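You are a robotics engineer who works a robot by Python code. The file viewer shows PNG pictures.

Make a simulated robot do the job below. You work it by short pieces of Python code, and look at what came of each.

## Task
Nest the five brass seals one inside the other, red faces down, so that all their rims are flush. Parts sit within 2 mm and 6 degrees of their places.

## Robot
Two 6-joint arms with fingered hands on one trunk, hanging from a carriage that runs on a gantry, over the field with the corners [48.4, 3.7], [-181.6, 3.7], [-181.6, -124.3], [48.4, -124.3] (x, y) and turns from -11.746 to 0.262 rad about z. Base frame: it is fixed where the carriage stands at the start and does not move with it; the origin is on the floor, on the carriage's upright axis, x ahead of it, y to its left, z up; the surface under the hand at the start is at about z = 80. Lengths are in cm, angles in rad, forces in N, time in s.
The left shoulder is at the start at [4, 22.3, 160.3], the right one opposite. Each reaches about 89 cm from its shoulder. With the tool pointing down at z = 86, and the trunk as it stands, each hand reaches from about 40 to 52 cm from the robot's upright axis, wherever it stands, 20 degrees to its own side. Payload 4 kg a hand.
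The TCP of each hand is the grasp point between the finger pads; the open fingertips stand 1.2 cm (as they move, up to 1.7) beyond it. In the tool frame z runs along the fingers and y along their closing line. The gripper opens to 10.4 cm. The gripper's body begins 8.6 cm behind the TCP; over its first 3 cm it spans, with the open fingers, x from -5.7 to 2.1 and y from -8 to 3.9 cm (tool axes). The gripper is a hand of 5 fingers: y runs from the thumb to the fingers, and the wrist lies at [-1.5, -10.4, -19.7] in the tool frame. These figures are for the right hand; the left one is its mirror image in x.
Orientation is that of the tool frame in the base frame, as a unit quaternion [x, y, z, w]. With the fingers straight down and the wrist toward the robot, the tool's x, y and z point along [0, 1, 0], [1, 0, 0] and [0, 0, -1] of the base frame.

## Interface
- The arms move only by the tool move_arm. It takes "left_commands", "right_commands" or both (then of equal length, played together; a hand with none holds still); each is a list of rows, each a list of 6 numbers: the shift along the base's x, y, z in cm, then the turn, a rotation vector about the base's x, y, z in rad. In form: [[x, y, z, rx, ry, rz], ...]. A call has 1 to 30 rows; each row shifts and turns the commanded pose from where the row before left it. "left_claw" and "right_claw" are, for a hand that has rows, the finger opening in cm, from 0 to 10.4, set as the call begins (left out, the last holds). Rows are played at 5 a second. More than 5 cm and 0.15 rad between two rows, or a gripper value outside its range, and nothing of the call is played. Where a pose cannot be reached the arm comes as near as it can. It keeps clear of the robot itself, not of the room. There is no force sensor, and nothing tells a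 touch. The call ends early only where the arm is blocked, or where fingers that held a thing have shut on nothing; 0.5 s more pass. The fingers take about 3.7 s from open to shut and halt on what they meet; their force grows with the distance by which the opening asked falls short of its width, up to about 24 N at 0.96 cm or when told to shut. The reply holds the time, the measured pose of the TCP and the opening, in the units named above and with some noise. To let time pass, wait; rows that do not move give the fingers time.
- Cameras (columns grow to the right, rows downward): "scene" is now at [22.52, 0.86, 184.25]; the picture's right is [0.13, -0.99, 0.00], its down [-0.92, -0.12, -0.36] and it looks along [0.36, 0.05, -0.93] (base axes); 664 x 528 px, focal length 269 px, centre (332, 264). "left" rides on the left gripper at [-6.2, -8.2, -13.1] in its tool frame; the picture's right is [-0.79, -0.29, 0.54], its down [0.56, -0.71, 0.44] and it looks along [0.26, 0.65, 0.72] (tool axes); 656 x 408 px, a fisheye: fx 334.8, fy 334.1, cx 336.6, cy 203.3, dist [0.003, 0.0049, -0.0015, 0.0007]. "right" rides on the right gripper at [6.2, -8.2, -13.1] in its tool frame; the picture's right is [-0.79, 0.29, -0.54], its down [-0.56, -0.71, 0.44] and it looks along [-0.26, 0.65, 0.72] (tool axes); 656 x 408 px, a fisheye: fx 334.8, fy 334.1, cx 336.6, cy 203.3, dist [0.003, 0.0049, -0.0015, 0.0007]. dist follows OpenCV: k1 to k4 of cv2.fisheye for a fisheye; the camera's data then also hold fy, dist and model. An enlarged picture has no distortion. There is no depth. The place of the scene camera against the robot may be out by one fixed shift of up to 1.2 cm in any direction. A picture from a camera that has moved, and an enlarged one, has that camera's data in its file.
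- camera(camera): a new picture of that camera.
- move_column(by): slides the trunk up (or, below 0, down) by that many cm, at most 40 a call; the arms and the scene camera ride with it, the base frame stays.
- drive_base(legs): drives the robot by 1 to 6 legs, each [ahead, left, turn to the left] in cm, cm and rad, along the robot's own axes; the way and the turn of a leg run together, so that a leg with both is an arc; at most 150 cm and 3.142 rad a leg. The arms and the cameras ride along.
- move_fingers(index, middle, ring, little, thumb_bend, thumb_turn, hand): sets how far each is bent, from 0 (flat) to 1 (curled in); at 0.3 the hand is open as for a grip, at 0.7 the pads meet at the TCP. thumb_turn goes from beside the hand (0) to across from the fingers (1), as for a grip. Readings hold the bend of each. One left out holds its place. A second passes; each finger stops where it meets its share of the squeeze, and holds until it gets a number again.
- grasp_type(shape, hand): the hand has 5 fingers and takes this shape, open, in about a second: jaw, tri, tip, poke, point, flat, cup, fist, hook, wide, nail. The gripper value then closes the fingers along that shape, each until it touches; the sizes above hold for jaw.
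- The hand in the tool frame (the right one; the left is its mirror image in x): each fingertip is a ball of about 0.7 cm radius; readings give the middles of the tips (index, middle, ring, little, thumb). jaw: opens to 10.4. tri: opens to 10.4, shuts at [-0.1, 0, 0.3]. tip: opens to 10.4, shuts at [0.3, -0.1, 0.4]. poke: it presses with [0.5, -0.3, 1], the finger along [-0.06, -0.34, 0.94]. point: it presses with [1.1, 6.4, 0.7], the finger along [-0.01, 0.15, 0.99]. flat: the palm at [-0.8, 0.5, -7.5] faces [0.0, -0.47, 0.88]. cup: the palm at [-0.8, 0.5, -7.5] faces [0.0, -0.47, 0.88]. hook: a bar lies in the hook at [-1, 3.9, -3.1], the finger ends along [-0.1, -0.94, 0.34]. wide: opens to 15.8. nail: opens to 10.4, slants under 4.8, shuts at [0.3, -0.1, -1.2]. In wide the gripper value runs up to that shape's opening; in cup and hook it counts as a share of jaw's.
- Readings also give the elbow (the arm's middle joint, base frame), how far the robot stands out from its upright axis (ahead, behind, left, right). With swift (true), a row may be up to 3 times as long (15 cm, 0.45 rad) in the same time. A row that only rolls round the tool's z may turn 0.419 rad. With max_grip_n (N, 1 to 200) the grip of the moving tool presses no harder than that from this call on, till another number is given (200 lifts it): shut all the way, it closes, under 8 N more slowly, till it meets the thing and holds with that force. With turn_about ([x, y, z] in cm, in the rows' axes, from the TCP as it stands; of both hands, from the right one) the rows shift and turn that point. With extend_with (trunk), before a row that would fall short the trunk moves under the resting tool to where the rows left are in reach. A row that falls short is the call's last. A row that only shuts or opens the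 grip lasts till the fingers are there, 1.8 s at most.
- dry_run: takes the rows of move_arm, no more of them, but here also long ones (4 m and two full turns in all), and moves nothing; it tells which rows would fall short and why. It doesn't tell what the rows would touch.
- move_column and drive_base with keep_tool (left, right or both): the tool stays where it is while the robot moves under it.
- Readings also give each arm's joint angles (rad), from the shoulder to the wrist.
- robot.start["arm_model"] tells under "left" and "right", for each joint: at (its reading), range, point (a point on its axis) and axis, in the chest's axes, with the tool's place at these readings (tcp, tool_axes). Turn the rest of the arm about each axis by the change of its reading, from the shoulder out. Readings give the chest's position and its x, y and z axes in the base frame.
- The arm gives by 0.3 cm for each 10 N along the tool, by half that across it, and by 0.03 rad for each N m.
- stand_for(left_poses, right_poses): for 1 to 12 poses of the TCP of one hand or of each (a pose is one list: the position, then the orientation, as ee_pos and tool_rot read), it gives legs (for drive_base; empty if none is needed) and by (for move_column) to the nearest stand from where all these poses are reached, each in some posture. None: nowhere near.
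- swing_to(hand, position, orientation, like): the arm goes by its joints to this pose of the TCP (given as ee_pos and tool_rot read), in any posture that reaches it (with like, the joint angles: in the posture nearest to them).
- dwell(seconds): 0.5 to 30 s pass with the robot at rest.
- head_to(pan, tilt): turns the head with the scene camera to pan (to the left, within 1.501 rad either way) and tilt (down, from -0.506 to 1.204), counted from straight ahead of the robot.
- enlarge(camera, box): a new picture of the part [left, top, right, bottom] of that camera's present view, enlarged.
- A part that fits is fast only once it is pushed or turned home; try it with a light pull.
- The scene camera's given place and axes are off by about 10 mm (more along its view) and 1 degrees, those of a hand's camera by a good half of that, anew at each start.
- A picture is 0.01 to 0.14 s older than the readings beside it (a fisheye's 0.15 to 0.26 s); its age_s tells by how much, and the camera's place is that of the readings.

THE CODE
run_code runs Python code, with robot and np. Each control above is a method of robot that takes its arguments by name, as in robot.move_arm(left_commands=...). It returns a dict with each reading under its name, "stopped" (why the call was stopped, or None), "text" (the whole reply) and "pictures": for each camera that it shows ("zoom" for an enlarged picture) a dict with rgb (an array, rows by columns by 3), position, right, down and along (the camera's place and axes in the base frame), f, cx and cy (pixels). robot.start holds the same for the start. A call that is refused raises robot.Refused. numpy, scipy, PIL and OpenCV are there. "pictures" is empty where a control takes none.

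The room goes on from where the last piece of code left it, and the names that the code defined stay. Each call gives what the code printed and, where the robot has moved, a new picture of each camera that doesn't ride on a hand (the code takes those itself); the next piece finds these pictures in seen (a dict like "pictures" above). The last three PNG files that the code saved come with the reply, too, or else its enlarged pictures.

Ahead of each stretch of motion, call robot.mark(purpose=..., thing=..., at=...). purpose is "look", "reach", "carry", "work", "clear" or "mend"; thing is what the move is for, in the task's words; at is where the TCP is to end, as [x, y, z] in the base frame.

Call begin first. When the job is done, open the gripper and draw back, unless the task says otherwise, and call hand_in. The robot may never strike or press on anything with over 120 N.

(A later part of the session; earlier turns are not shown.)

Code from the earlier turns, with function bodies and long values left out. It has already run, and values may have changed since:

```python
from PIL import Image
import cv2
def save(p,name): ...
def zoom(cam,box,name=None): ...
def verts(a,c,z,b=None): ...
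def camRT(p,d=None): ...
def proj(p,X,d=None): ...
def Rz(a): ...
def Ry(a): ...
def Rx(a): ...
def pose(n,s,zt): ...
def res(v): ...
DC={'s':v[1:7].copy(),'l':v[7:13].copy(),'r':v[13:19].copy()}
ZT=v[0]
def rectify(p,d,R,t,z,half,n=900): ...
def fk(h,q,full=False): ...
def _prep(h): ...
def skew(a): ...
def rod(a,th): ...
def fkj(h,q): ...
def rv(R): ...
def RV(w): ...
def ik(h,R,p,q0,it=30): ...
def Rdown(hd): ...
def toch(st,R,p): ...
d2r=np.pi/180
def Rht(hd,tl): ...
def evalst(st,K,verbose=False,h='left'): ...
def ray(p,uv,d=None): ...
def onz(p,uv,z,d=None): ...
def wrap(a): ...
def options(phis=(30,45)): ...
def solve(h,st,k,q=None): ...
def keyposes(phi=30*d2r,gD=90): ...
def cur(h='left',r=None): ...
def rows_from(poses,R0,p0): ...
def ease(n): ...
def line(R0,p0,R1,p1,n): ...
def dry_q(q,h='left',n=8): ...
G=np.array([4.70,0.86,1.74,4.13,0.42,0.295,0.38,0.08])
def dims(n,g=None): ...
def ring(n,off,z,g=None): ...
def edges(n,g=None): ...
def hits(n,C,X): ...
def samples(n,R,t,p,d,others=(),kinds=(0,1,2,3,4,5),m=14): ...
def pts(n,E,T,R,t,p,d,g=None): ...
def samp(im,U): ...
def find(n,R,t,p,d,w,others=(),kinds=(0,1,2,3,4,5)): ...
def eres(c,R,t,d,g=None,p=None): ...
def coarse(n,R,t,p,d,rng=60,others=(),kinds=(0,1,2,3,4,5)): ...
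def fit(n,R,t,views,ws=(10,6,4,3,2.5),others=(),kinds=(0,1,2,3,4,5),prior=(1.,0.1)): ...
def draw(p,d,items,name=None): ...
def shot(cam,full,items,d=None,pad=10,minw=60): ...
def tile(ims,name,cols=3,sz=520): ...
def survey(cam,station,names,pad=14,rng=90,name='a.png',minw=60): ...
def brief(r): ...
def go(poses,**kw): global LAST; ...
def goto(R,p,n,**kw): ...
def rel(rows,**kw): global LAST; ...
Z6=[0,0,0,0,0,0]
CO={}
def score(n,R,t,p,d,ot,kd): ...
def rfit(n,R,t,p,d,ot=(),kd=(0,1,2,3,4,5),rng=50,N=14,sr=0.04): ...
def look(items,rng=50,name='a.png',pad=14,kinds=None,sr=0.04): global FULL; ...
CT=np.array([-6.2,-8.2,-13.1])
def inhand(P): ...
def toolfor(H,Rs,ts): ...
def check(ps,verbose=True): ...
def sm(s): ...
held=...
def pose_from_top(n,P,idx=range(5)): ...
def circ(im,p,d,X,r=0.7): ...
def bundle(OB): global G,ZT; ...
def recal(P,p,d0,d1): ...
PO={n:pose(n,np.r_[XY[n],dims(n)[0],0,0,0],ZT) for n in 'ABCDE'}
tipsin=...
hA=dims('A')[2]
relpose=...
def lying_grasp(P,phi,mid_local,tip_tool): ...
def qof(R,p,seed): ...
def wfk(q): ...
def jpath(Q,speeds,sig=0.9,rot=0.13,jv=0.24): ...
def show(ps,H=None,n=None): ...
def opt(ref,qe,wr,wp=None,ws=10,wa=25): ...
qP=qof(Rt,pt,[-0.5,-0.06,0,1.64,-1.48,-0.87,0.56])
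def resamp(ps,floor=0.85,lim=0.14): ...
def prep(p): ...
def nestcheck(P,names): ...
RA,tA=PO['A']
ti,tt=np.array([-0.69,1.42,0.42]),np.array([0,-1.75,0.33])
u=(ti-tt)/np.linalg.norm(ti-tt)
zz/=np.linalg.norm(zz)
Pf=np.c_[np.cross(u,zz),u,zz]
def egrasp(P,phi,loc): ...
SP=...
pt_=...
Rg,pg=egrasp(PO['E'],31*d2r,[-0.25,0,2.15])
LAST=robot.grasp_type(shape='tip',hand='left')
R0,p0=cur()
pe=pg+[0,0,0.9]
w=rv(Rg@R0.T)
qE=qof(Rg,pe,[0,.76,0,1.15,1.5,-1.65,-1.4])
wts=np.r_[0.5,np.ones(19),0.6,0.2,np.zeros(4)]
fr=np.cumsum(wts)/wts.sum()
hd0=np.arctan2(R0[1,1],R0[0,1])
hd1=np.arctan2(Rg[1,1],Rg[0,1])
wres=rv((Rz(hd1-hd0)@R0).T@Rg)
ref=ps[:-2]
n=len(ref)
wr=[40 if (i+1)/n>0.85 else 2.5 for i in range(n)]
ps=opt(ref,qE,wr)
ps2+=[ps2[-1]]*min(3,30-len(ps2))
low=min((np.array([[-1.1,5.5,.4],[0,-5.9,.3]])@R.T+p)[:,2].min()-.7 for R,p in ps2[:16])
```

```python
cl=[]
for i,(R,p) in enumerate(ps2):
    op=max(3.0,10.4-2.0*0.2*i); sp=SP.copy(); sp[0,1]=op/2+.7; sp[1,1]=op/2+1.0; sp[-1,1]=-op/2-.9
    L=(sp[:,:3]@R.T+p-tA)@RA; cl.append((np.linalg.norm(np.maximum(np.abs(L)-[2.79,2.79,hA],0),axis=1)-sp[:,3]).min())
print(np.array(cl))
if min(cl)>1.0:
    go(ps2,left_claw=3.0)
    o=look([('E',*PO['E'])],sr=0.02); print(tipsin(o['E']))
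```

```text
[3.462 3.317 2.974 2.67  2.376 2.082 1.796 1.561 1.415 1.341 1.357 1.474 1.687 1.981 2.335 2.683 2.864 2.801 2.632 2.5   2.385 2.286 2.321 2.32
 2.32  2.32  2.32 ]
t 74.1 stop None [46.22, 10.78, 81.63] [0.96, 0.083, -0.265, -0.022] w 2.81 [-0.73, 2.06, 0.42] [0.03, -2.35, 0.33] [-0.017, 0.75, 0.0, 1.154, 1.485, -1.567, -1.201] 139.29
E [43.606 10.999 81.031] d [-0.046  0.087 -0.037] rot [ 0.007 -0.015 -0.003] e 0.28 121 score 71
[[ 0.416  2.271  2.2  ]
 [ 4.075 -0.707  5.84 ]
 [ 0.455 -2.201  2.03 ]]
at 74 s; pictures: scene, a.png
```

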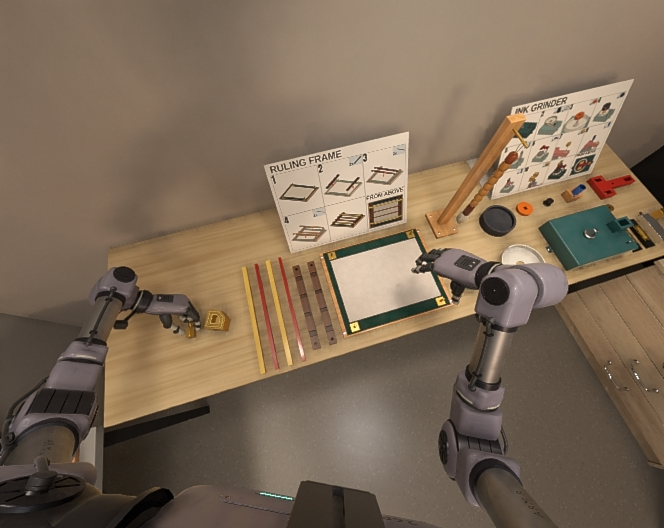

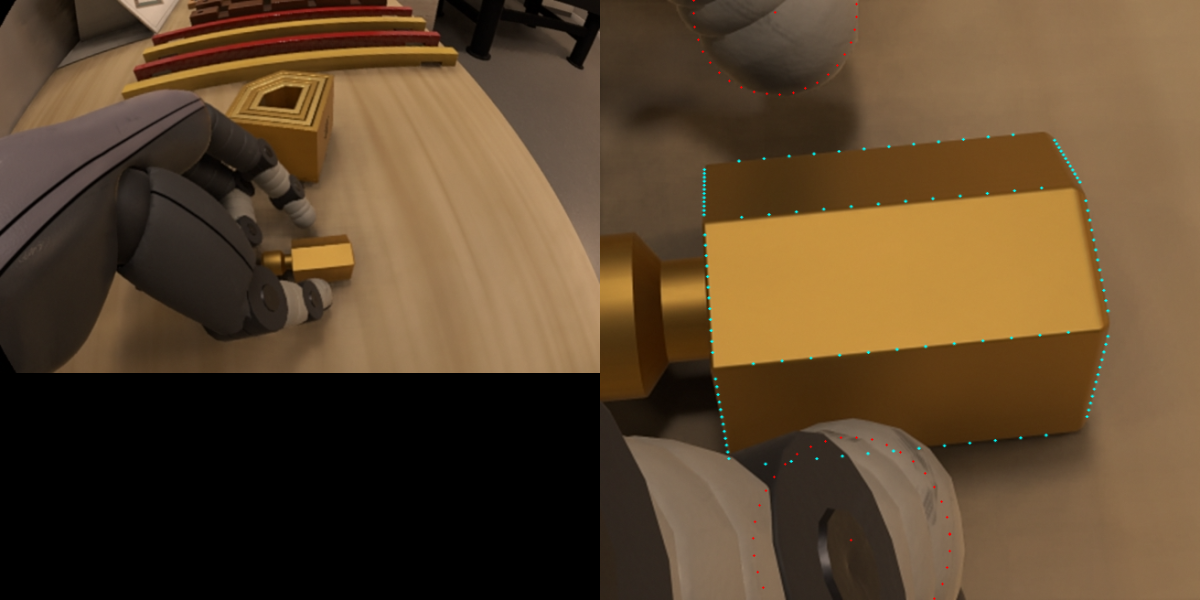

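```python
rel([[0,0,-0.45,0,0,0],[0,0,-0.27,0,0,0],Z6,Z6])
o=look([('E',*o['E'])],sr=0.015,rng=30); T=tipsin(o['E']); print(T)
dz=float(np.clip(-0.3-T[0,0],-0.2,0.1))
rel([[0,0,dz,0,0,0]]+[Z6]*5,left_claw=0,max_grip_n=10)
o=look([('E',*o['E'])],sr=0.04,rng=40); print(tipsin(o['E'])); H=inhand(o['E']); print(H)
```

```text
t 75.0 stop None [46.37, 10.66, 81.04] [0.96, 0.082, -0.265, -0.021] w 2.84 [-0.73, 2.06, 0.42] [0.03, -2.35, 0.33] [0.005, 0.735, 0.0, 1.117, 1.466, -1.573, -1.222] 139.29
E [43.822 11.069 81.045] d [0.216 0.07  0.014] rot [-0.001 -0.002  0.001] e 0.28 125 score 76
[[-0.188  2.471  2.128]
 [ 3.459 -0.503  5.782]
 [-0.155 -2.002  1.969]]
t 76.7 stop None [46.38, 10.86, 81.08] [0.96, 0.083, -0.266, -0.023] w 1.7 [-0.69, 1.29, 0.5] [-0.1, -1.63, 0.35] [0.003, 0.733, 0.0, 1.117, 1.463, -1.573, -1.22] 139.29
E [43.681 11.096 81.089] d [-0.141  0.028  0.044] rot [ 0.002 -0.001 -0.009] e 0.34 115 score 67
[[-0.227  1.514  2.13 ]
 [ 4.019 -0.698  6.308]
 [-0.167 -1.468  2.116]]
(array([[-0.524, -0.212,  0.825],
       [-0.083,  0.977,  0.199],
       [-0.848,  0.036, -0.529]]), array([-2.244, -0.631,  1.381]))
at 77 s; pictures: scene, a.png
```

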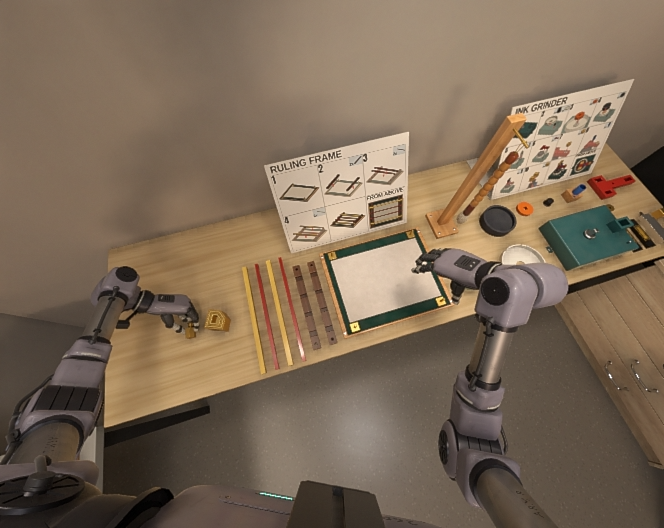

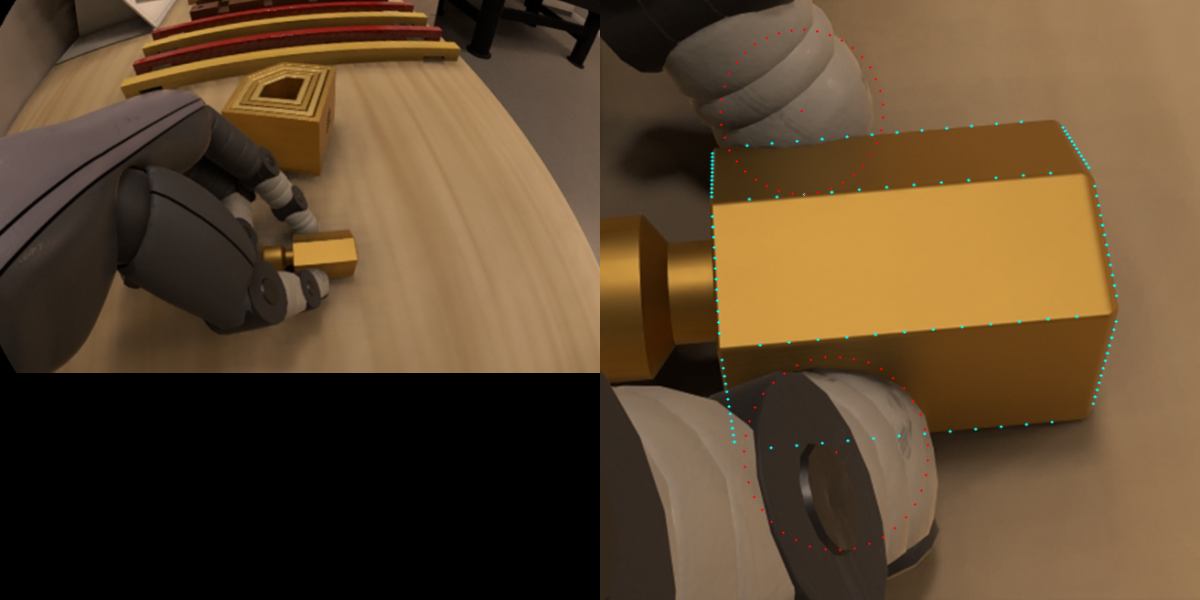

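```python
Rt,pt=toolfor(H,RA,tA+[0,0,hA-1.3])
robot.mark(purpose='carry',thing='smallest brass seal',at=list(map(float,pt)))
H0=H
rel([[0,0,.35,0,0,0],[0,0,.6,0,0,0],[0,0,.45,0,0,0],Z6,Z6,Z6])
o=look([('E',*held(H))],sr=0.06,rng=50); print(tipsin(o['E'])); H=inhand(o['E']); print(H,rv(H0[0].T@H[0]))
```

```text
t 78.2 stop None [46.23, 10.52, 82.32] [0.96, 0.082, -0.265, -0.021] w 1.56 [-0.74, 1.44, 0.45] [0.16, -1.71, 0.24] [-0.033, 0.764, 0.0, 1.187, 1.501, -1.564, -1.178] 139.29
E [43.512 11.008 81.998] d [-0.019  0.249 -0.325] rot [-0.034 -0.033 -0.043] e 0.17 116 score 75
[[ 0.015  1.825  2.265]
 [ 4.528 -0.523  6.737]
 [ 0.084 -1.456  2.356]]
(array([[-0.545, -0.264,  0.796],
       [-0.122,  0.964,  0.236],
       [-0.83 ,  0.031, -0.557]]), array([-2.054, -0.852,  1.668])) [-0.042  0.035 -0.033]
at 78 s; pictures: scene, a.png
```

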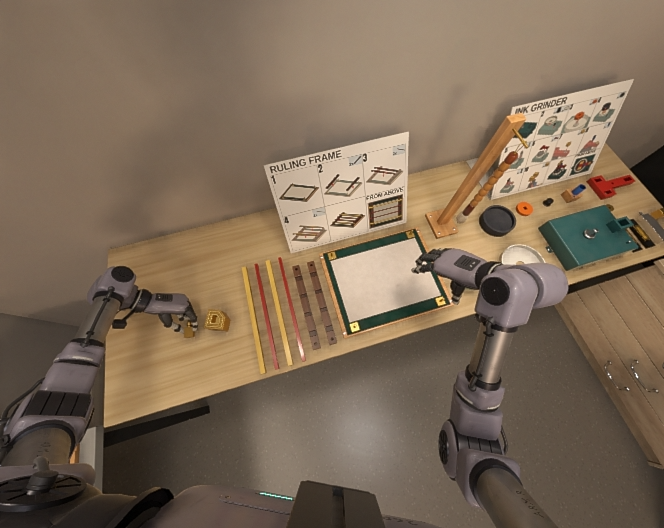

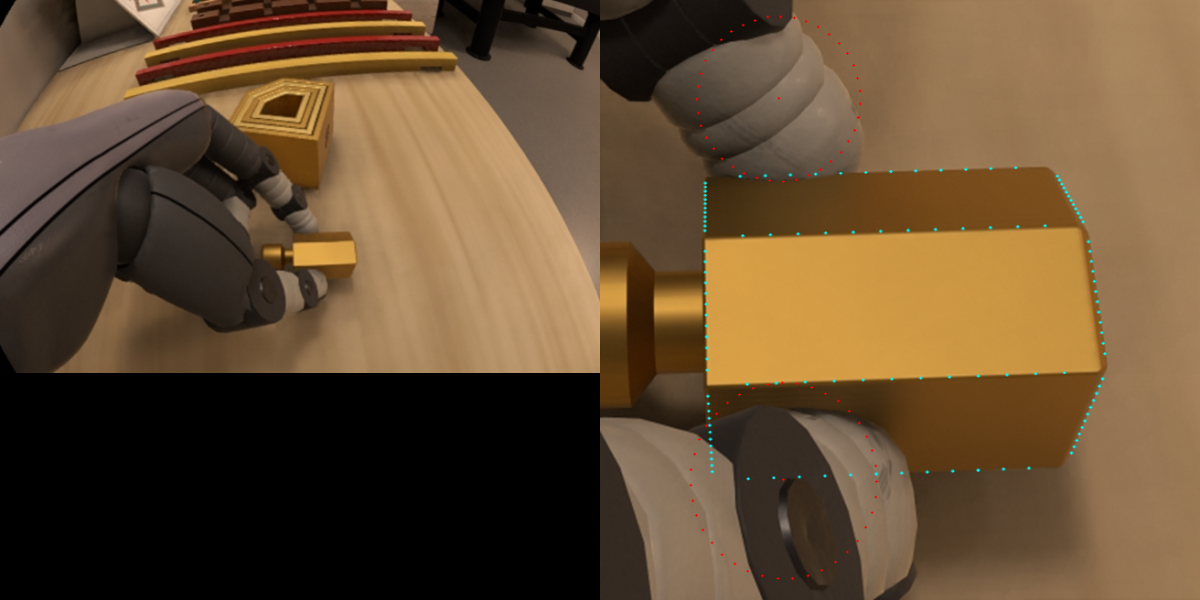

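```python
RCT,_=camRT(pt_)
def toolcam(p):
    R,t=camRT(p); Rt_=R@RCT.T; return Rt_,t-Rt_@CT
def inhand(P): R,p=toolcam(FULL); return R.T@P[0],R.T@(P[1]-p)
def tipsin(P): R,t=toolcam(FULL); return (np.array(LAST['left_fingertips'])[[0,4]]@R.T+t-P[1])@P[0]
print(toolcam(FULL)[1],cur()[1],rv(toolcam(FULL)[0]@cur()[0].T))
H1=inhand(o['E']); print(H1[1],tipsin(o['E']))
LAST=robot.dwell(seconds=1.0); brief(LAST)
o=look([('E',*o['E'])],sr=0.03,rng=40); print(tipsin(o['E'])); H=inhand(o['E']); print(H[1],rv(H1[0].T@H[0]))
```

```text
[46.206 10.66  82.156] [46.23 10.52 82.32] [ 0.     0.001 -0.   ]
[-2.139 -0.723  1.518] [[-0.143  1.683  2.218]
 [-0.073 -1.597  2.31 ]]
t 79.2 stop None [46.21, 10.52, 82.3] [0.96, 0.082, -0.265, -0.021] w 1.55 [-0.74, 1.44, 0.45] [0.16, -1.71, 0.24] [-0.033, 0.763, 0.0, 1.187, 1.501, -1.564, -1.18] 139.29
E [43.513 10.994 81.952] d [ 0.    -0.014 -0.046] rot [ 0.    -0.004 -0.006] e 0.19 111 score 72
[[-0.124  1.669  2.217]
 [-0.056 -1.612  2.291]]
[-2.117 -0.715  1.534] [-0.006  0.004  0.   ]
at 79 s; pictures: scene, a.png
```

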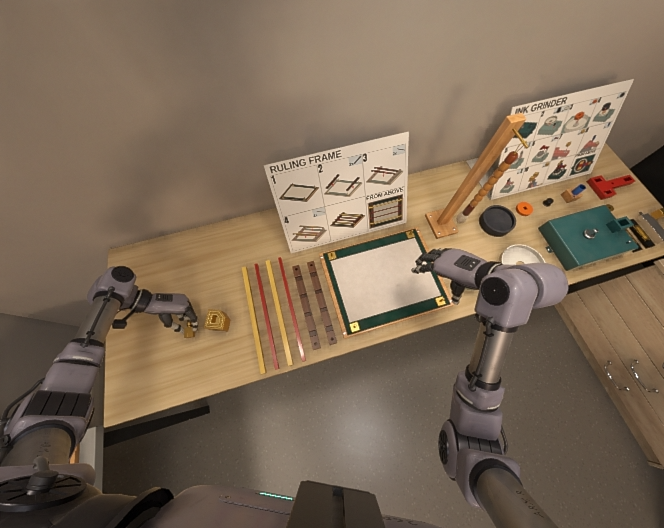

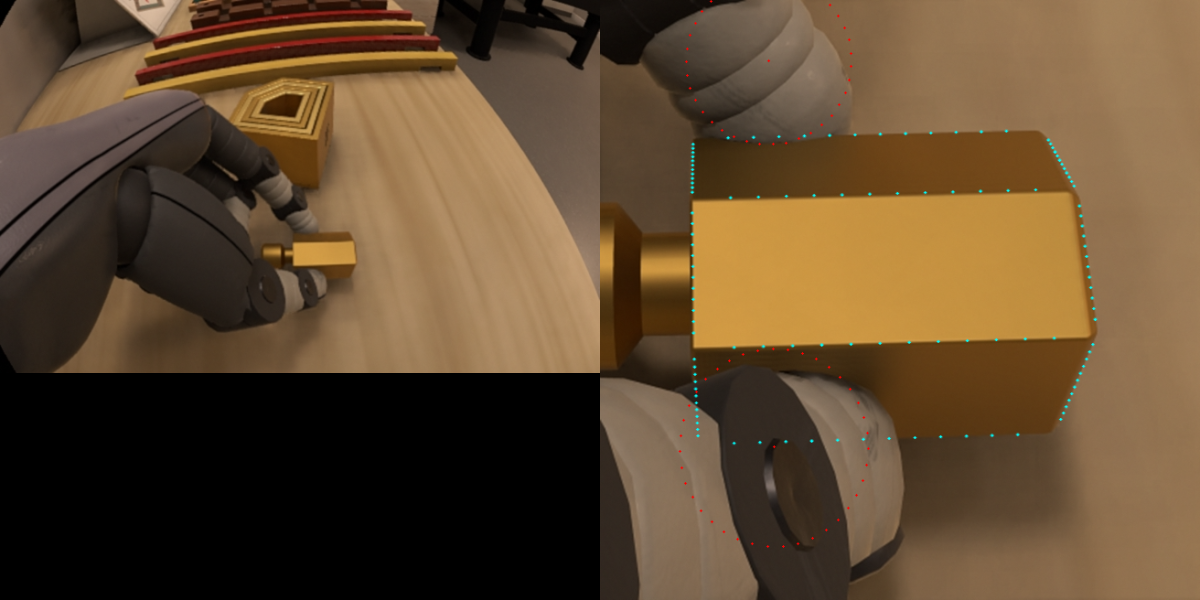

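```python
Rt,pt=toolfor(H,RA,tA+[0,0,hA+0.9]); R0,p0=cur(); w=rv(Rt@R0.T)
qP=qof(Rt,pt,qP); print(pt,qP,'cam',Rt@CT+pt)
n=26; ref=[]; wr=[]
for i in range(n):
    s=(i+1)/n; f_=sm((s-0.03)/0.92); p=p0+(pt-p0)*sm((s-0.3)/0.65); p[2]=p0[2]+(pt[2]+1.2-p0[2])*sm(s/0.55)-1.2*sm((s-0.72)/0.28)
    ref.append((RV(w*f_)@R0,p)); wr.append(60 if (s>0.93) else 4)
ps=opt(ref,qP,wr); ps2=resamp(ps,floor=0.95,lim=0.125); ps2+=[ps2[-1]]*min(3,30-len(ps2)); show(ps2,H,'E')
sp=SP.copy(); sp[0,1]=1.4; sp[1,1]=2.2; sp[-1,1]=-1.7
V=np.r_[ring('E',0,0),ring('E',0,2.9)]@H[0].T+H[1]; sp=np.r_[sp,np.c_[V,np.zeros(10)],[[*CT,3]]]
cl=np.array([(np.linalg.norm(np.maximum(np.abs((sp[:,:3]@R.T+p-tA)@RA)-[2.79,2.79,hA],0),axis=1)-sp[:,3]).min() for R,p in ps2]); print(cl)
if check(ps2) and cl.min()>0.8 and len(ps2)<=30:
    go(ps2)
    o=look([('E',*held(H)),('A',*PO['A'])],kinds={'A':(0,1,2,5)},sr=0.05); print(inhand(o['E']),tipsin(o['E'])); relpose(o,'E','A')
```

```text
[46.128  1.868 88.163] [-0.499 -0.045  0.     1.646 -1.553 -0.882  0.889] cam [ 34.465 -10.009  88.633]
[46.206 10.52  82.418] z [-0.497  0.051 -0.866] tips 81.5 cam 97.9 obj 81.1
[46.207 10.516 82.714] z [-0.477  0.103 -0.873] tips 81.6 cam 98.6 obj 81.3
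[46.208 10.514 83.17 ] z [-0.452  0.156 -0.878] tips 82.0 cam 99.3 obj 81.6
[46.209 10.512 83.75 ] z [-0.421  0.211 -0.882] tips 82.4 cam 100.1 obj 82.1
[46.21  10.511 84.423] z [-0.384  0.266 -0.884] tips 83.0 cam 100.8 obj 82.6
[46.212 10.51  85.155] z [-0.338  0.321 -0.885] tips 83.6 cam 101.4 obj 83.2
[46.214 10.508 85.915] z [-0.285  0.373 -0.883] tips 84.2 cam 101.9 obj 83.7
[46.217 10.461 86.667] z [-0.226  0.418 -0.88 ] tips 84.9 cam 102.2 obj 84.3
[46.218 10.277 87.384] z [-0.162  0.453 -0.877] tips 85.5 cam 102.2 obj 84.9
[46.218  9.932 88.032] z [-0.096  0.475 -0.875] tips 86.2 cam 102.0 obj 85.3
[46.215  9.453 88.581] z [-0.032  0.484 -0.875] tips 86.7 cam 101.6 obj 85.8
[46.21   8.864 88.999] z [ 0.027  0.483 -0.875] tips 87.2 cam 101.0 obj 86.1
[46.202  8.194 89.255] z [ 0.081  0.477 -0.875] tips 87.5 cam 100.2 obj 86.2
[46.188  7.466 89.352] z [ 0.127  0.474 -0.871] tips 87.7 cam 99.3 obj 86.3
[46.176  6.697 89.367] z [ 0.168  0.478 -0.862] tips 87.8 cam 98.3 obj 86.3
[46.17   5.908 89.367] z [ 0.201  0.494 -0.846] tips 87.9 cam 97.4 obj 86.3
[46.162  5.125 89.367] z [ 0.227  0.521 -0.823] tips 87.9 cam 96.4 obj 86.3
[46.158  4.372 89.359] z [ 0.247  0.556 -0.794] tips 88.0 cam 95.4 obj 86.3
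[46.152  3.674 89.285] z [ 0.26   0.596 -0.76 ] tips 87.9 cam 94.4 obj 86.3
[46.144  3.056 89.119] z [ 0.27   0.637 -0.722] tips 87.8 cam 93.3 obj 86.2
[46.138  2.543 88.889] z [ 0.279  0.675 -0.684] tips 87.6 cam 92.2 obj 86.0
[46.132  2.16  88.636] z [ 0.289  0.708 -0.645] tips 87.3 cam 91.0 obj 85.8
[46.126  1.944 88.42 ] z [ 0.301  0.735 -0.608] tips 87.2 cam 90.0 obj 85.6
[46.182  1.921 88.379] z [ 0.315  0.754 -0.576] tips 87.2 cam 89.2 obj 85.6
[46.128  1.868 88.163] z [ 0.326  0.761 -0.561] tips 87.0 cam 88.6 obj 85.5
[46.128  1.868 88.163] z [ 0.326  0.761 -0.561] tips 87.0 cam 88.6 obj 85.5
[46.128  1.868 88.163] z [ 0.326  0.761 -0.561] tips 87.0 cam 88.6 obj 85.5
[46.128  1.868 88.163] z [ 0.326  0.761 -0.561] tips 87.0 cam 88.6 obj 85.5
[2.082 1.942 1.935 2.028 2.06  2.215 2.492 2.843 3.193 3.533 3.659 3.26  2.869 2.534 2.215 1.903 1.781 1.79  1.746 1.616 1.428 1.225 1.065 1.082
 0.9   0.9   0.9   0.9  ]
qmin [-0.65  -0.047  0.     1.187 -1.552 -1.564 -1.18 ] qmax [-0.033  0.855  0.     2.137  1.501 -0.824  0.889] step [0.06  0.105 0.    0.111 0.167 0.052 0.104] end [-0.498 -0.044  0.     1.646 -1.552 -0.882  0.889]
max row 0.7889297569794882 0.12304692411840158 28
every row is in reach
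t 84.9 stop None [46.16, 1.92, 88.09] [0.659, 0.589, 0.425, -0.195] w 1.59 [-0.74, 1.44, 0.45] [-0.16, -1.61, 0.33] [-0.497, -0.038, 0.0, 1.644, -1.552, -0.88, 0.899] 139.29
E [46.206  1.881 85.304] d [ 0.096 -0.073 -0.076] rot [-0.041 -0.021  0.029] e 0.31 121 score 63
A [46.109  1.951 79.928] d [ 0.039  0.041 -0.07 ] rot [0.002 0.001 0.003] e 0.27 166 score 121
(array([[-0.532, -0.225,  0.816],
       [-0.089,  0.974,  0.211],
       [-0.842,  0.039, -0.538]]), array([-2.271, -0.662,  1.404])) [[-0.199  1.664  2.205]
 [-0.135 -1.44   2.101]]
rel pos [0.025 0.11  0.821] rot [ 0.039 -0.034  0.022]
at 85 s; pictures: scene, a.png
```

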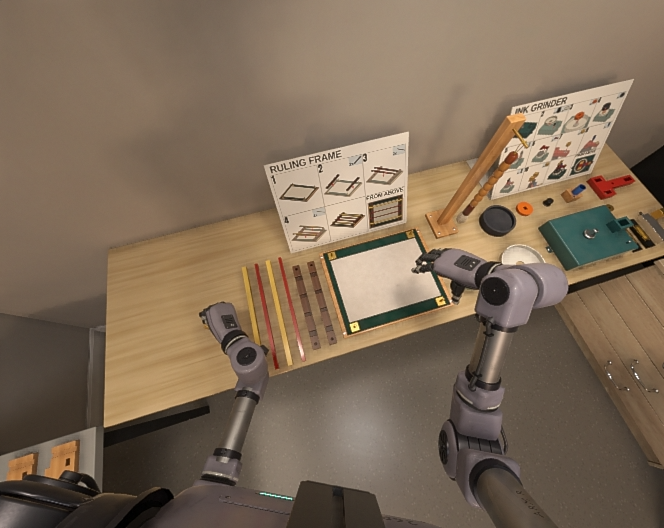

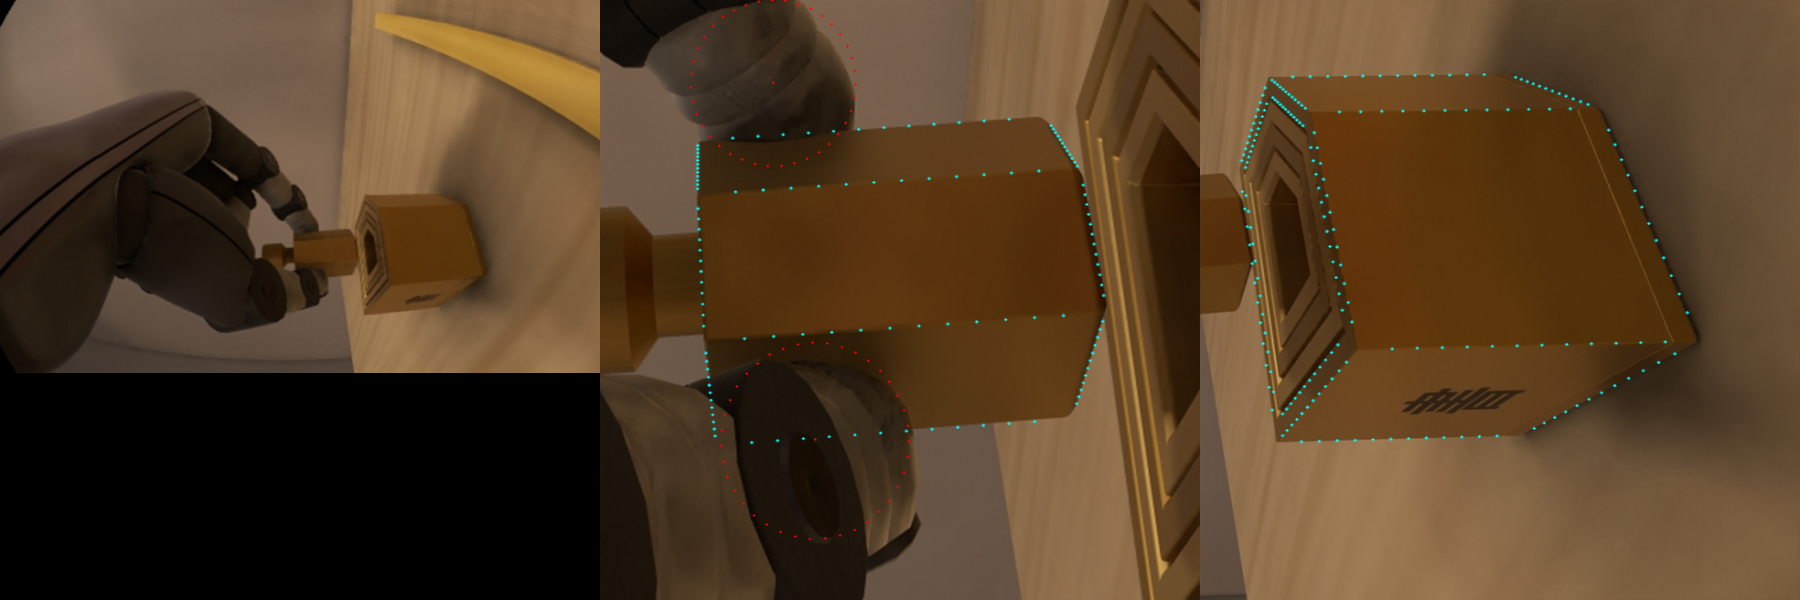

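```python
def corr(o,n,goal):
    Ra,ta=o['A']; Re,te=o[n]; Rt_,pt__=toolcam(FULL); dR=Ra@Re.T
    return ta+Ra@(np.array(goal)+[0,0,hA])+dR@(pt__-te)-pt__,rv(dR)
H=inhand(o['E']); c,w=corr(o,'E',[0.015,0.03,0.32]); print(c,w)
rel([[*(c*[.7,.7,.5]),*(w*.7)],[*(c*[.3,.3,.5]),*(w*.3)],Z6,Z6])
o=look([('E',*held(H)),('A',*o['A'])],kinds={'A':(0,1,2,5)},sr=0.02,rng=36); print(inhand(o['E'])); relpose(o,'E','A')
```

```text
[-0.001 -0.09  -0.498] [ 0.046  0.025 -0.022]
t 86.0 stop None [46.18, 1.98, 87.67] [0.663, 0.573, 0.432, -0.215] w 1.6 [-0.74, 1.44, 0.45] [-0.16, -1.61, 0.33] [-0.485, -0.044, 0.0, 1.616, -1.571, -0.883, 0.862] 139.29
E [46.177  1.891 84.977] d [ 0.099 -0.047  0.055] rot [-0.005  0.001 -0.001] e 0.39 119 score 62
A [46.092  1.971 80.03 ] d [-0.016  0.02   0.102] rot [-0.001 -0.002  0.001] e 0.24 160 score 117
(array([[-0.529, -0.224,  0.818],
       [-0.087,  0.974,  0.21 ],
       [-0.844,  0.04 , -0.535]]), array([-2.276, -0.659,  1.403]))
rel pos [0.041 0.112 0.392] rot [-0.002 -0.001  0.008]
at 86 s; pictures: scene, a.png
```

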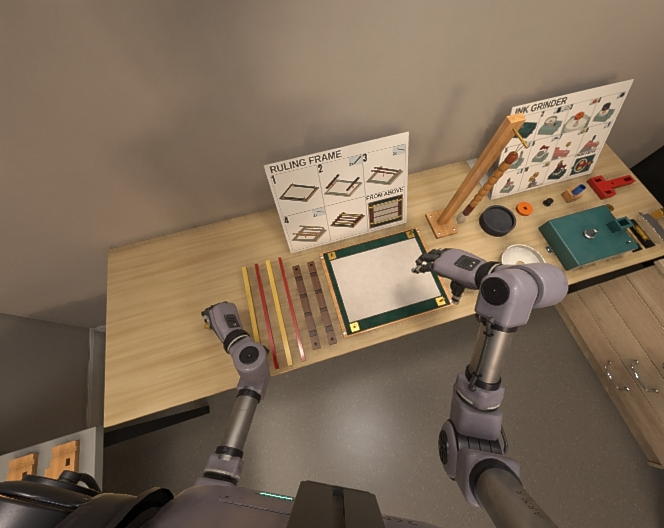

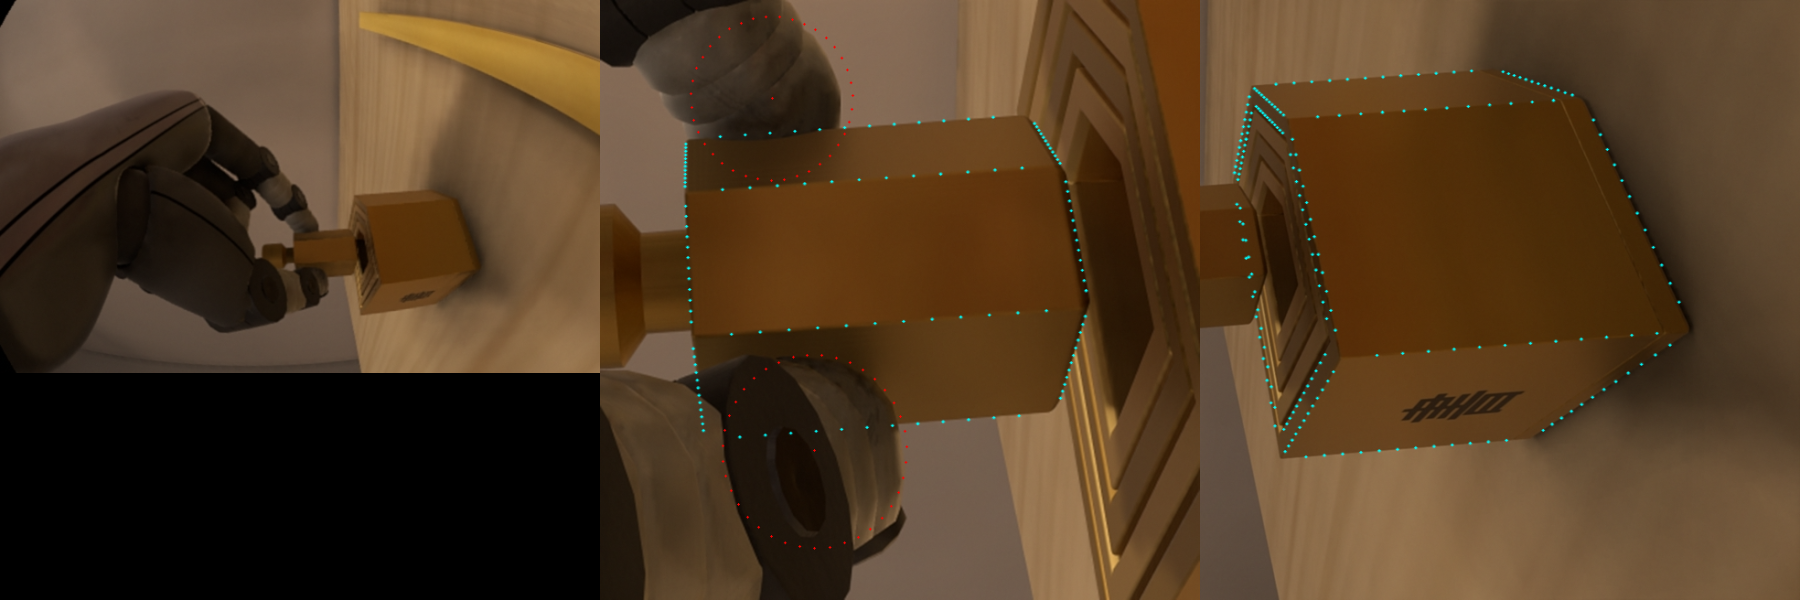

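```python
H=inhand(o['E']); c,w=corr(o,'E',[0.015,0.025,0.22]); print(c,w)
rel([[*c,*w]]+[[0,0,-0.16,0,0,0]]*4+[Z6,Z6])
o=look([('E',*held(H)),('A',*o['A'])],kinds={'A':(0,1,2,5)},sr=0.015,rng=36); H2=inhand(o['E']); print(H2[1]-H[1],rv(H[0].T@H2[0])); Rr,tr=relpose(o,'E','A')
```

```text
[-0.077  0.052 -0.172] [ 0.001 -0.002 -0.008]
t 87.4 stop None [46.05, 1.75, 86.57] [0.666, 0.569, 0.434, -0.213] w 1.6 [-0.74, 1.44, 0.45] [-0.16, -1.61, 0.33] [-0.483, -0.033, 0.0, 1.583, -1.59, -0.876, 0.904] 139.29
E [46.123  1.931 83.961] d [0.171 0.221 0.142] rot [-0.028  0.008  0.004] e 0.24 65 score 51
A [46.088  1.863 80.016] d [-0.004 -0.108 -0.013] rot [ 0.005  0.001 -0.001] e 0.21 160 score 116
[-0.002  0.051  0.013] [ 0.003 -0.03   0.004]
rel pos [-0.095  0.001 -0.611] rot [ 0.003 -0.032  0.004]
at 87 s; pictures: scene, a.png
```

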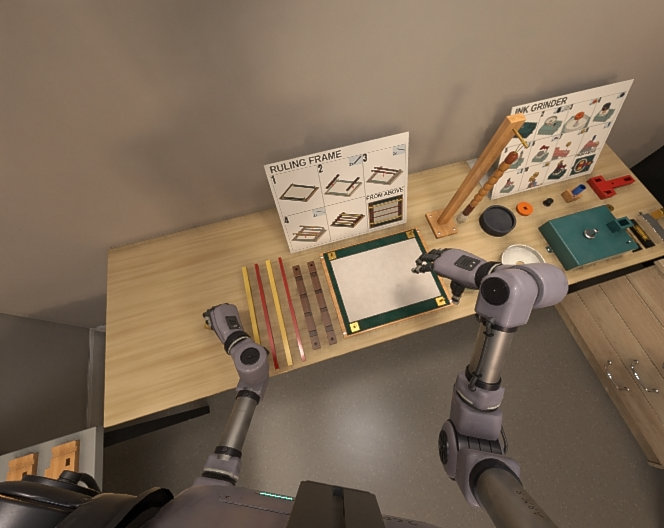

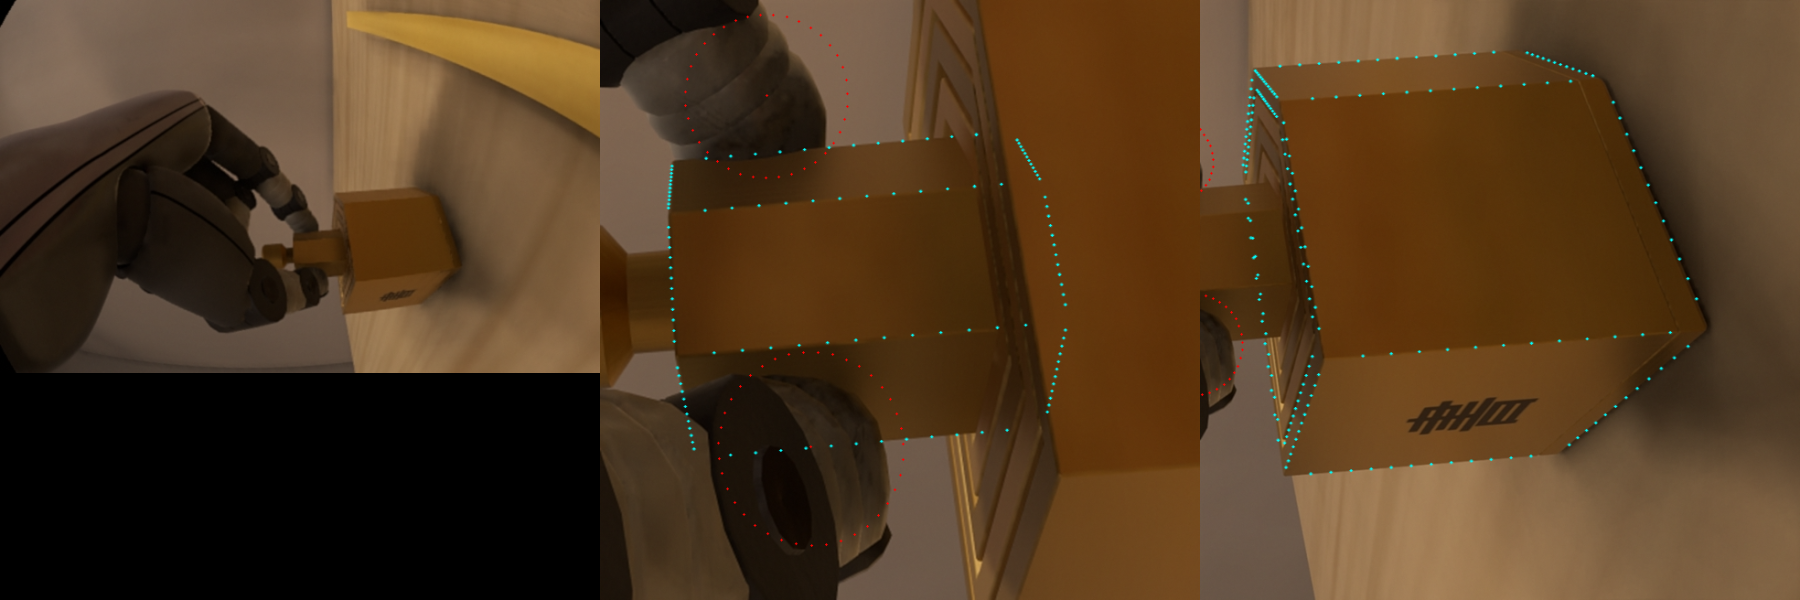

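```python
rel([[0,0,-0.3,0,0,0],[0,0,-0.3,0,0,0]])
robot.mark(purpose='clear',thing='smallest brass seal',at=[42,0,97])
rel([Z6]*5,left_claw=4.0)
o=look([('A',*o['A'])],kinds={'A':(0,1,2,5)},sr=0.01,rng=30,pad=36)
```

```text
t 88.1 stop None [46.02, 1.91, 86.16] [0.666, 0.569, 0.434, -0.213] w 1.63 [-0.74, 1.44, 0.45] [-0.16, -1.61, 0.33] [-0.478, -0.03, 0.0, 1.562, -1.602, -0.876, 0.925] 139.29
t 90.5 stop None [46.02, 1.91, 86.18] [0.666, 0.569, 0.434, -0.213] w 3.9 [-0.8, 2.8, 0.45] [0.05, -2.82, 0.31] [-0.478, -0.031, 0.0, 1.562, -1.6, -0.876, 0.923] 139.29
A [46.037  1.965 80.018] d [-0.051  0.102  0.001] rot [-0.001 -0.001 -0.   ] e 0.25 164 score 117
at 91 s; pictures: scene, a.png
```

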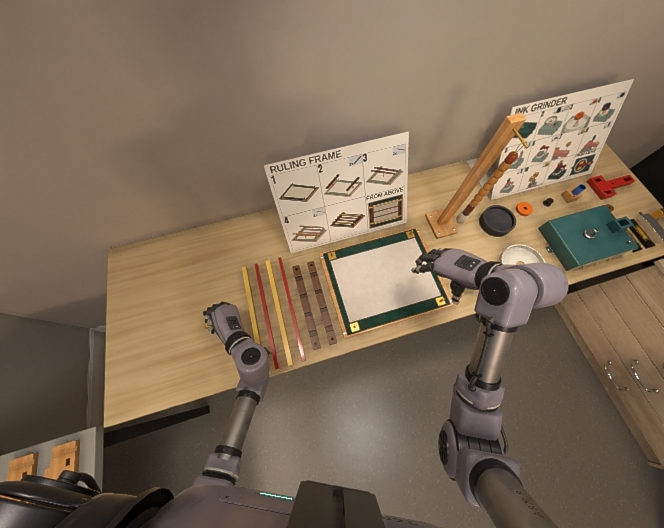

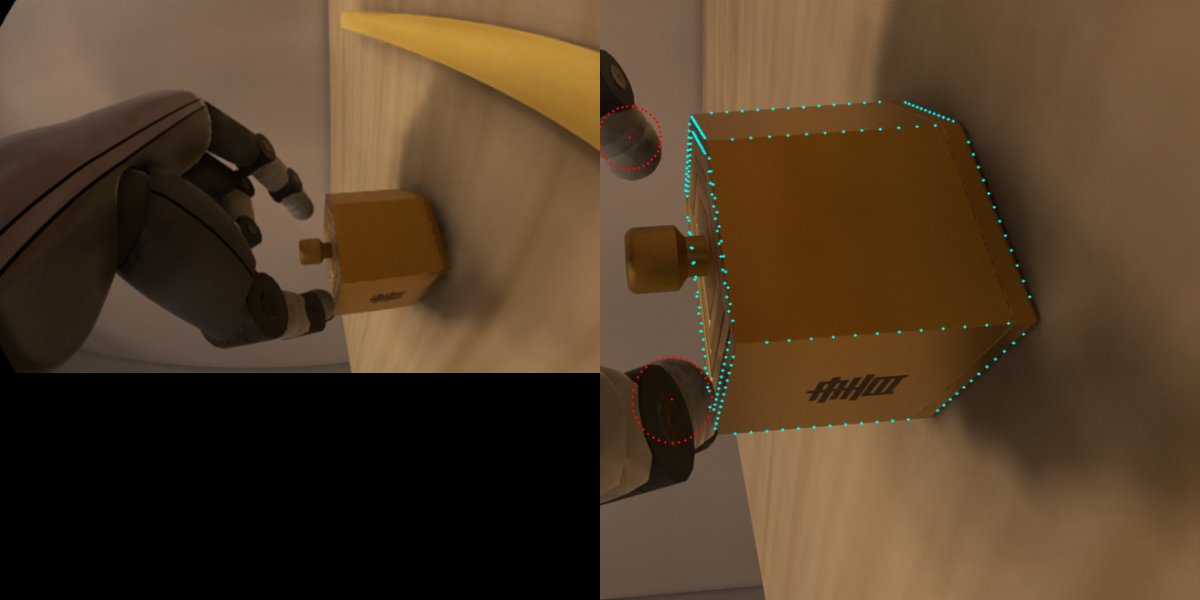

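```python
pf=np.array([42.5,3.0,97.]); robot.mark(purpose='clear',thing='nested brass seals',at=list(map(float,pf)))
R0,p0=cur(); Rf=Rht(-20,-0.35); n=9; w=rv(Rf@R0.T)
ps=[(R0,p0+[0,0,0.7]),(R0,p0+[0,0,2.2])]+[(RV(w*s)@R0,p0+[0,0,2.2]+(pf-p0-[0,0,2.2])*s) for s in np.sin(np.linspace(0,1.3,n+1)[1:])/np.sin(1.3)]
ps+=[ps[-1]]*2
if check(ps):
    rows=rows_from(ps,R0,p0); rel(rows[:2]); rel(rows[2:],left_claw=10.4)
    o=nestcheck(PO['A'],'BCDE')
    full=robot.camera(camera='scene')['pictures']['scene']; save(zoom('scene',[150,240,350,400]),'b.png')
```

```text
qmin [-0.727 -0.05   0.     1.562 -1.6   -1.15   0.166] qmax [-0.478  0.334  0.     2.422 -0.272 -0.812  0.923] step [0.045 0.08  0.    0.133 0.205 0.074 0.169] end [-0.727  0.334  0.     2.422 -0.272 -1.15   0.302]
max row 1.5 0.1028946908601834 13
every row is in reach
t 91.3 stop None [45.96, 2.03, 88.27] [0.667, 0.569, 0.431, -0.213] w 3.9 [-0.8, 2.8, 0.45] [0.05, -2.82, 0.31] [-0.503, -0.042, 0.0, 1.649, -1.559, -0.873, 0.841] 139.29
t 93.7 stop None [42.45, 3.11, 97.03] [0.807, 0.565, 0.143, -0.097] w 9.52 [-1.16, 5.56, 0.39] [0.04, -5.97, 0.07] [-0.73, 0.344, 0.0, 2.419, -0.271, -1.141, 0.314] 139.29
A [46.079  2.027 80.023] [-0.014  0.006 -1.933] 145.95148649129297
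B top centre vs A rim [-0.     0.004 -0.04 ] [0.01  0.007 0.001] 0.28
C top centre vs A rim [ 0.094 -0.089  0.163] [-0.015  0.015  0.011] 0.18
D top centre vs A rim [ 0.006  0.033 -0.064] [0.011 0.007 0.   ] 0.21
E top centre vs A rim [ 0.225 -0.23   0.518] [0.039 0.069 0.013] 0.33
at 98 s; pictures: scene, a.png, b.png
```

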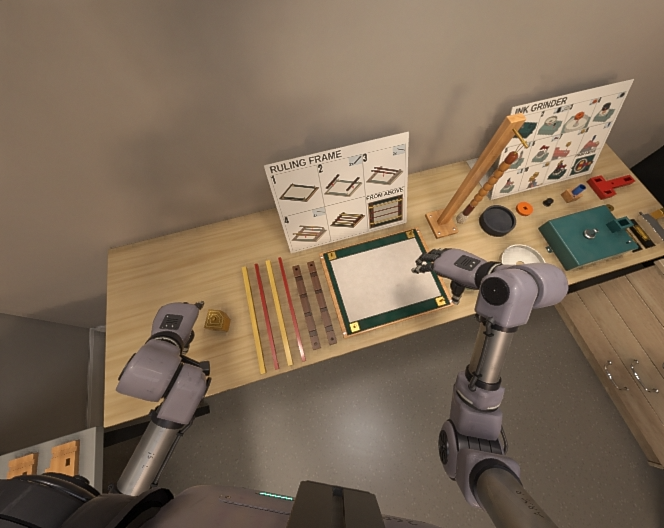

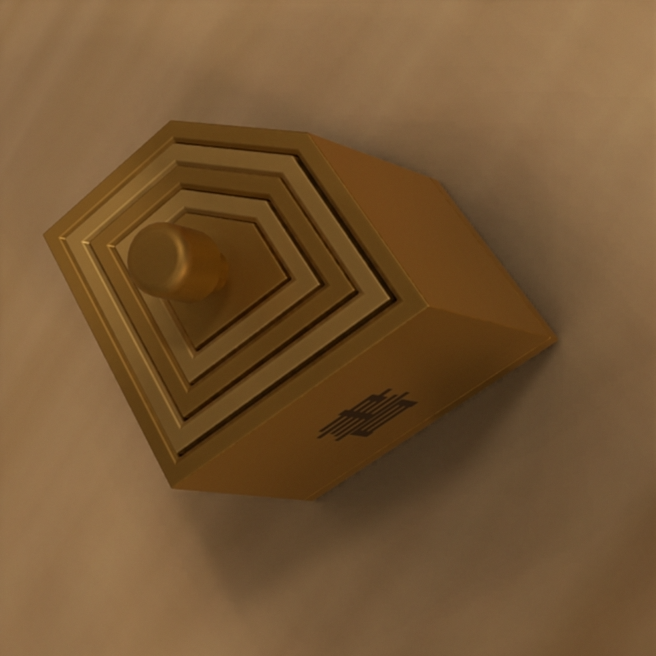

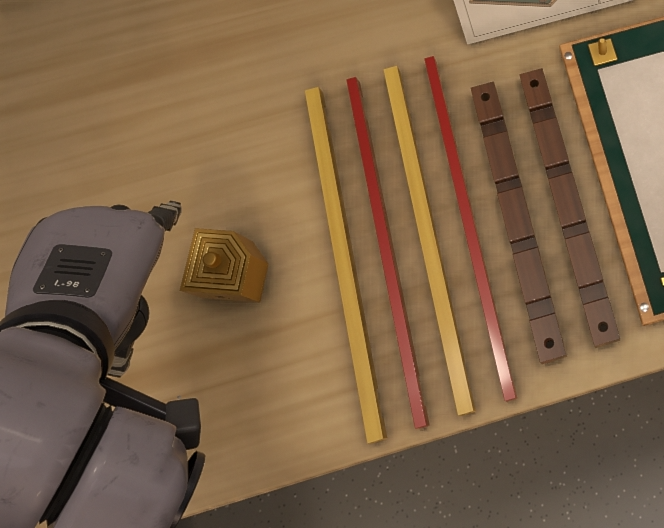

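```python
Ra,ta=o['A']; cam=camRT(robot.camera(camera='left')['pictures']['left'],DC['l'])[1]; C_=Ra.T@(cam-ta)
for n in 'BCDE':
    X=Ra.T@(o[n][1]+o[n][0][:,2]*dims(n)[2]-ta); d_=X-C_; s=-(X[:2]@d_[:2])/(d_[:2]@d_[:2]); print(n,X+s*d_-[0,0,hA])
im=CO['A']['p']['rgb'][100:500,0:300]; Image.fromarray(np.clip(cv2.resize(im,None,fx=2.5,fy=2.5,interpolation=cv2.INTER_CUBIC)*1.6,0,255).astype(np.uint8)).rotate(-90,expand=True).save('a.png')
```

```text
B [ 0.002  0.002 -0.035]
C [ 0.008  0.007 -0.018]
D [ 0.02   0.018 -0.036]
E [0.01  0.009 0.072]
at 100 s; pictures: a.png
```

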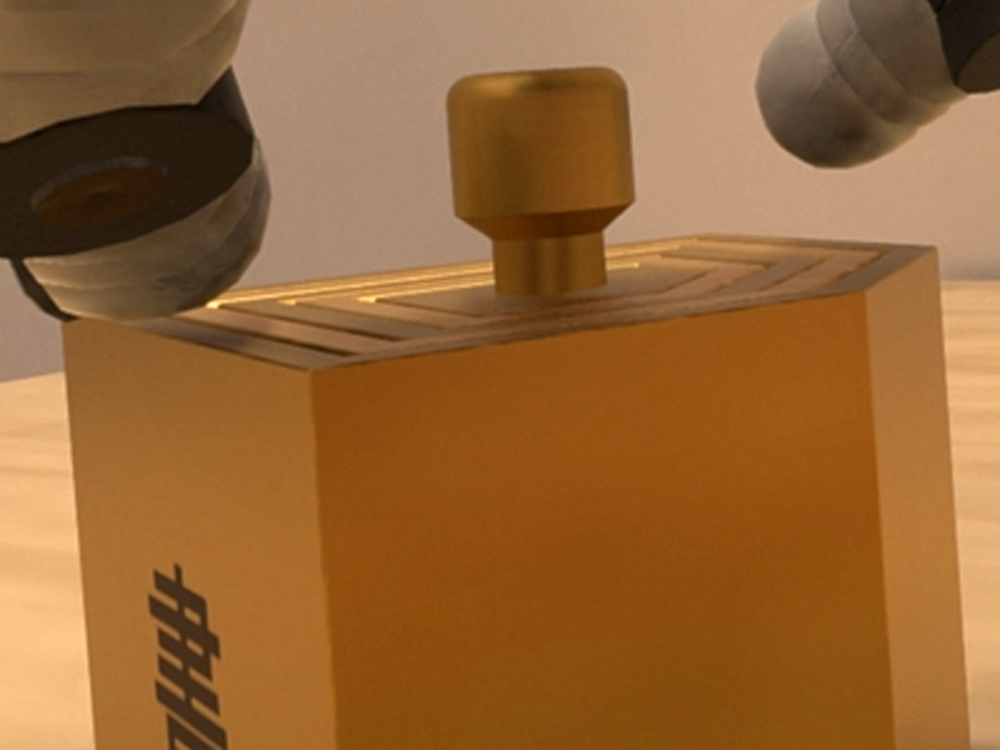

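Request:
hand_in()

```text
Handed in.
```

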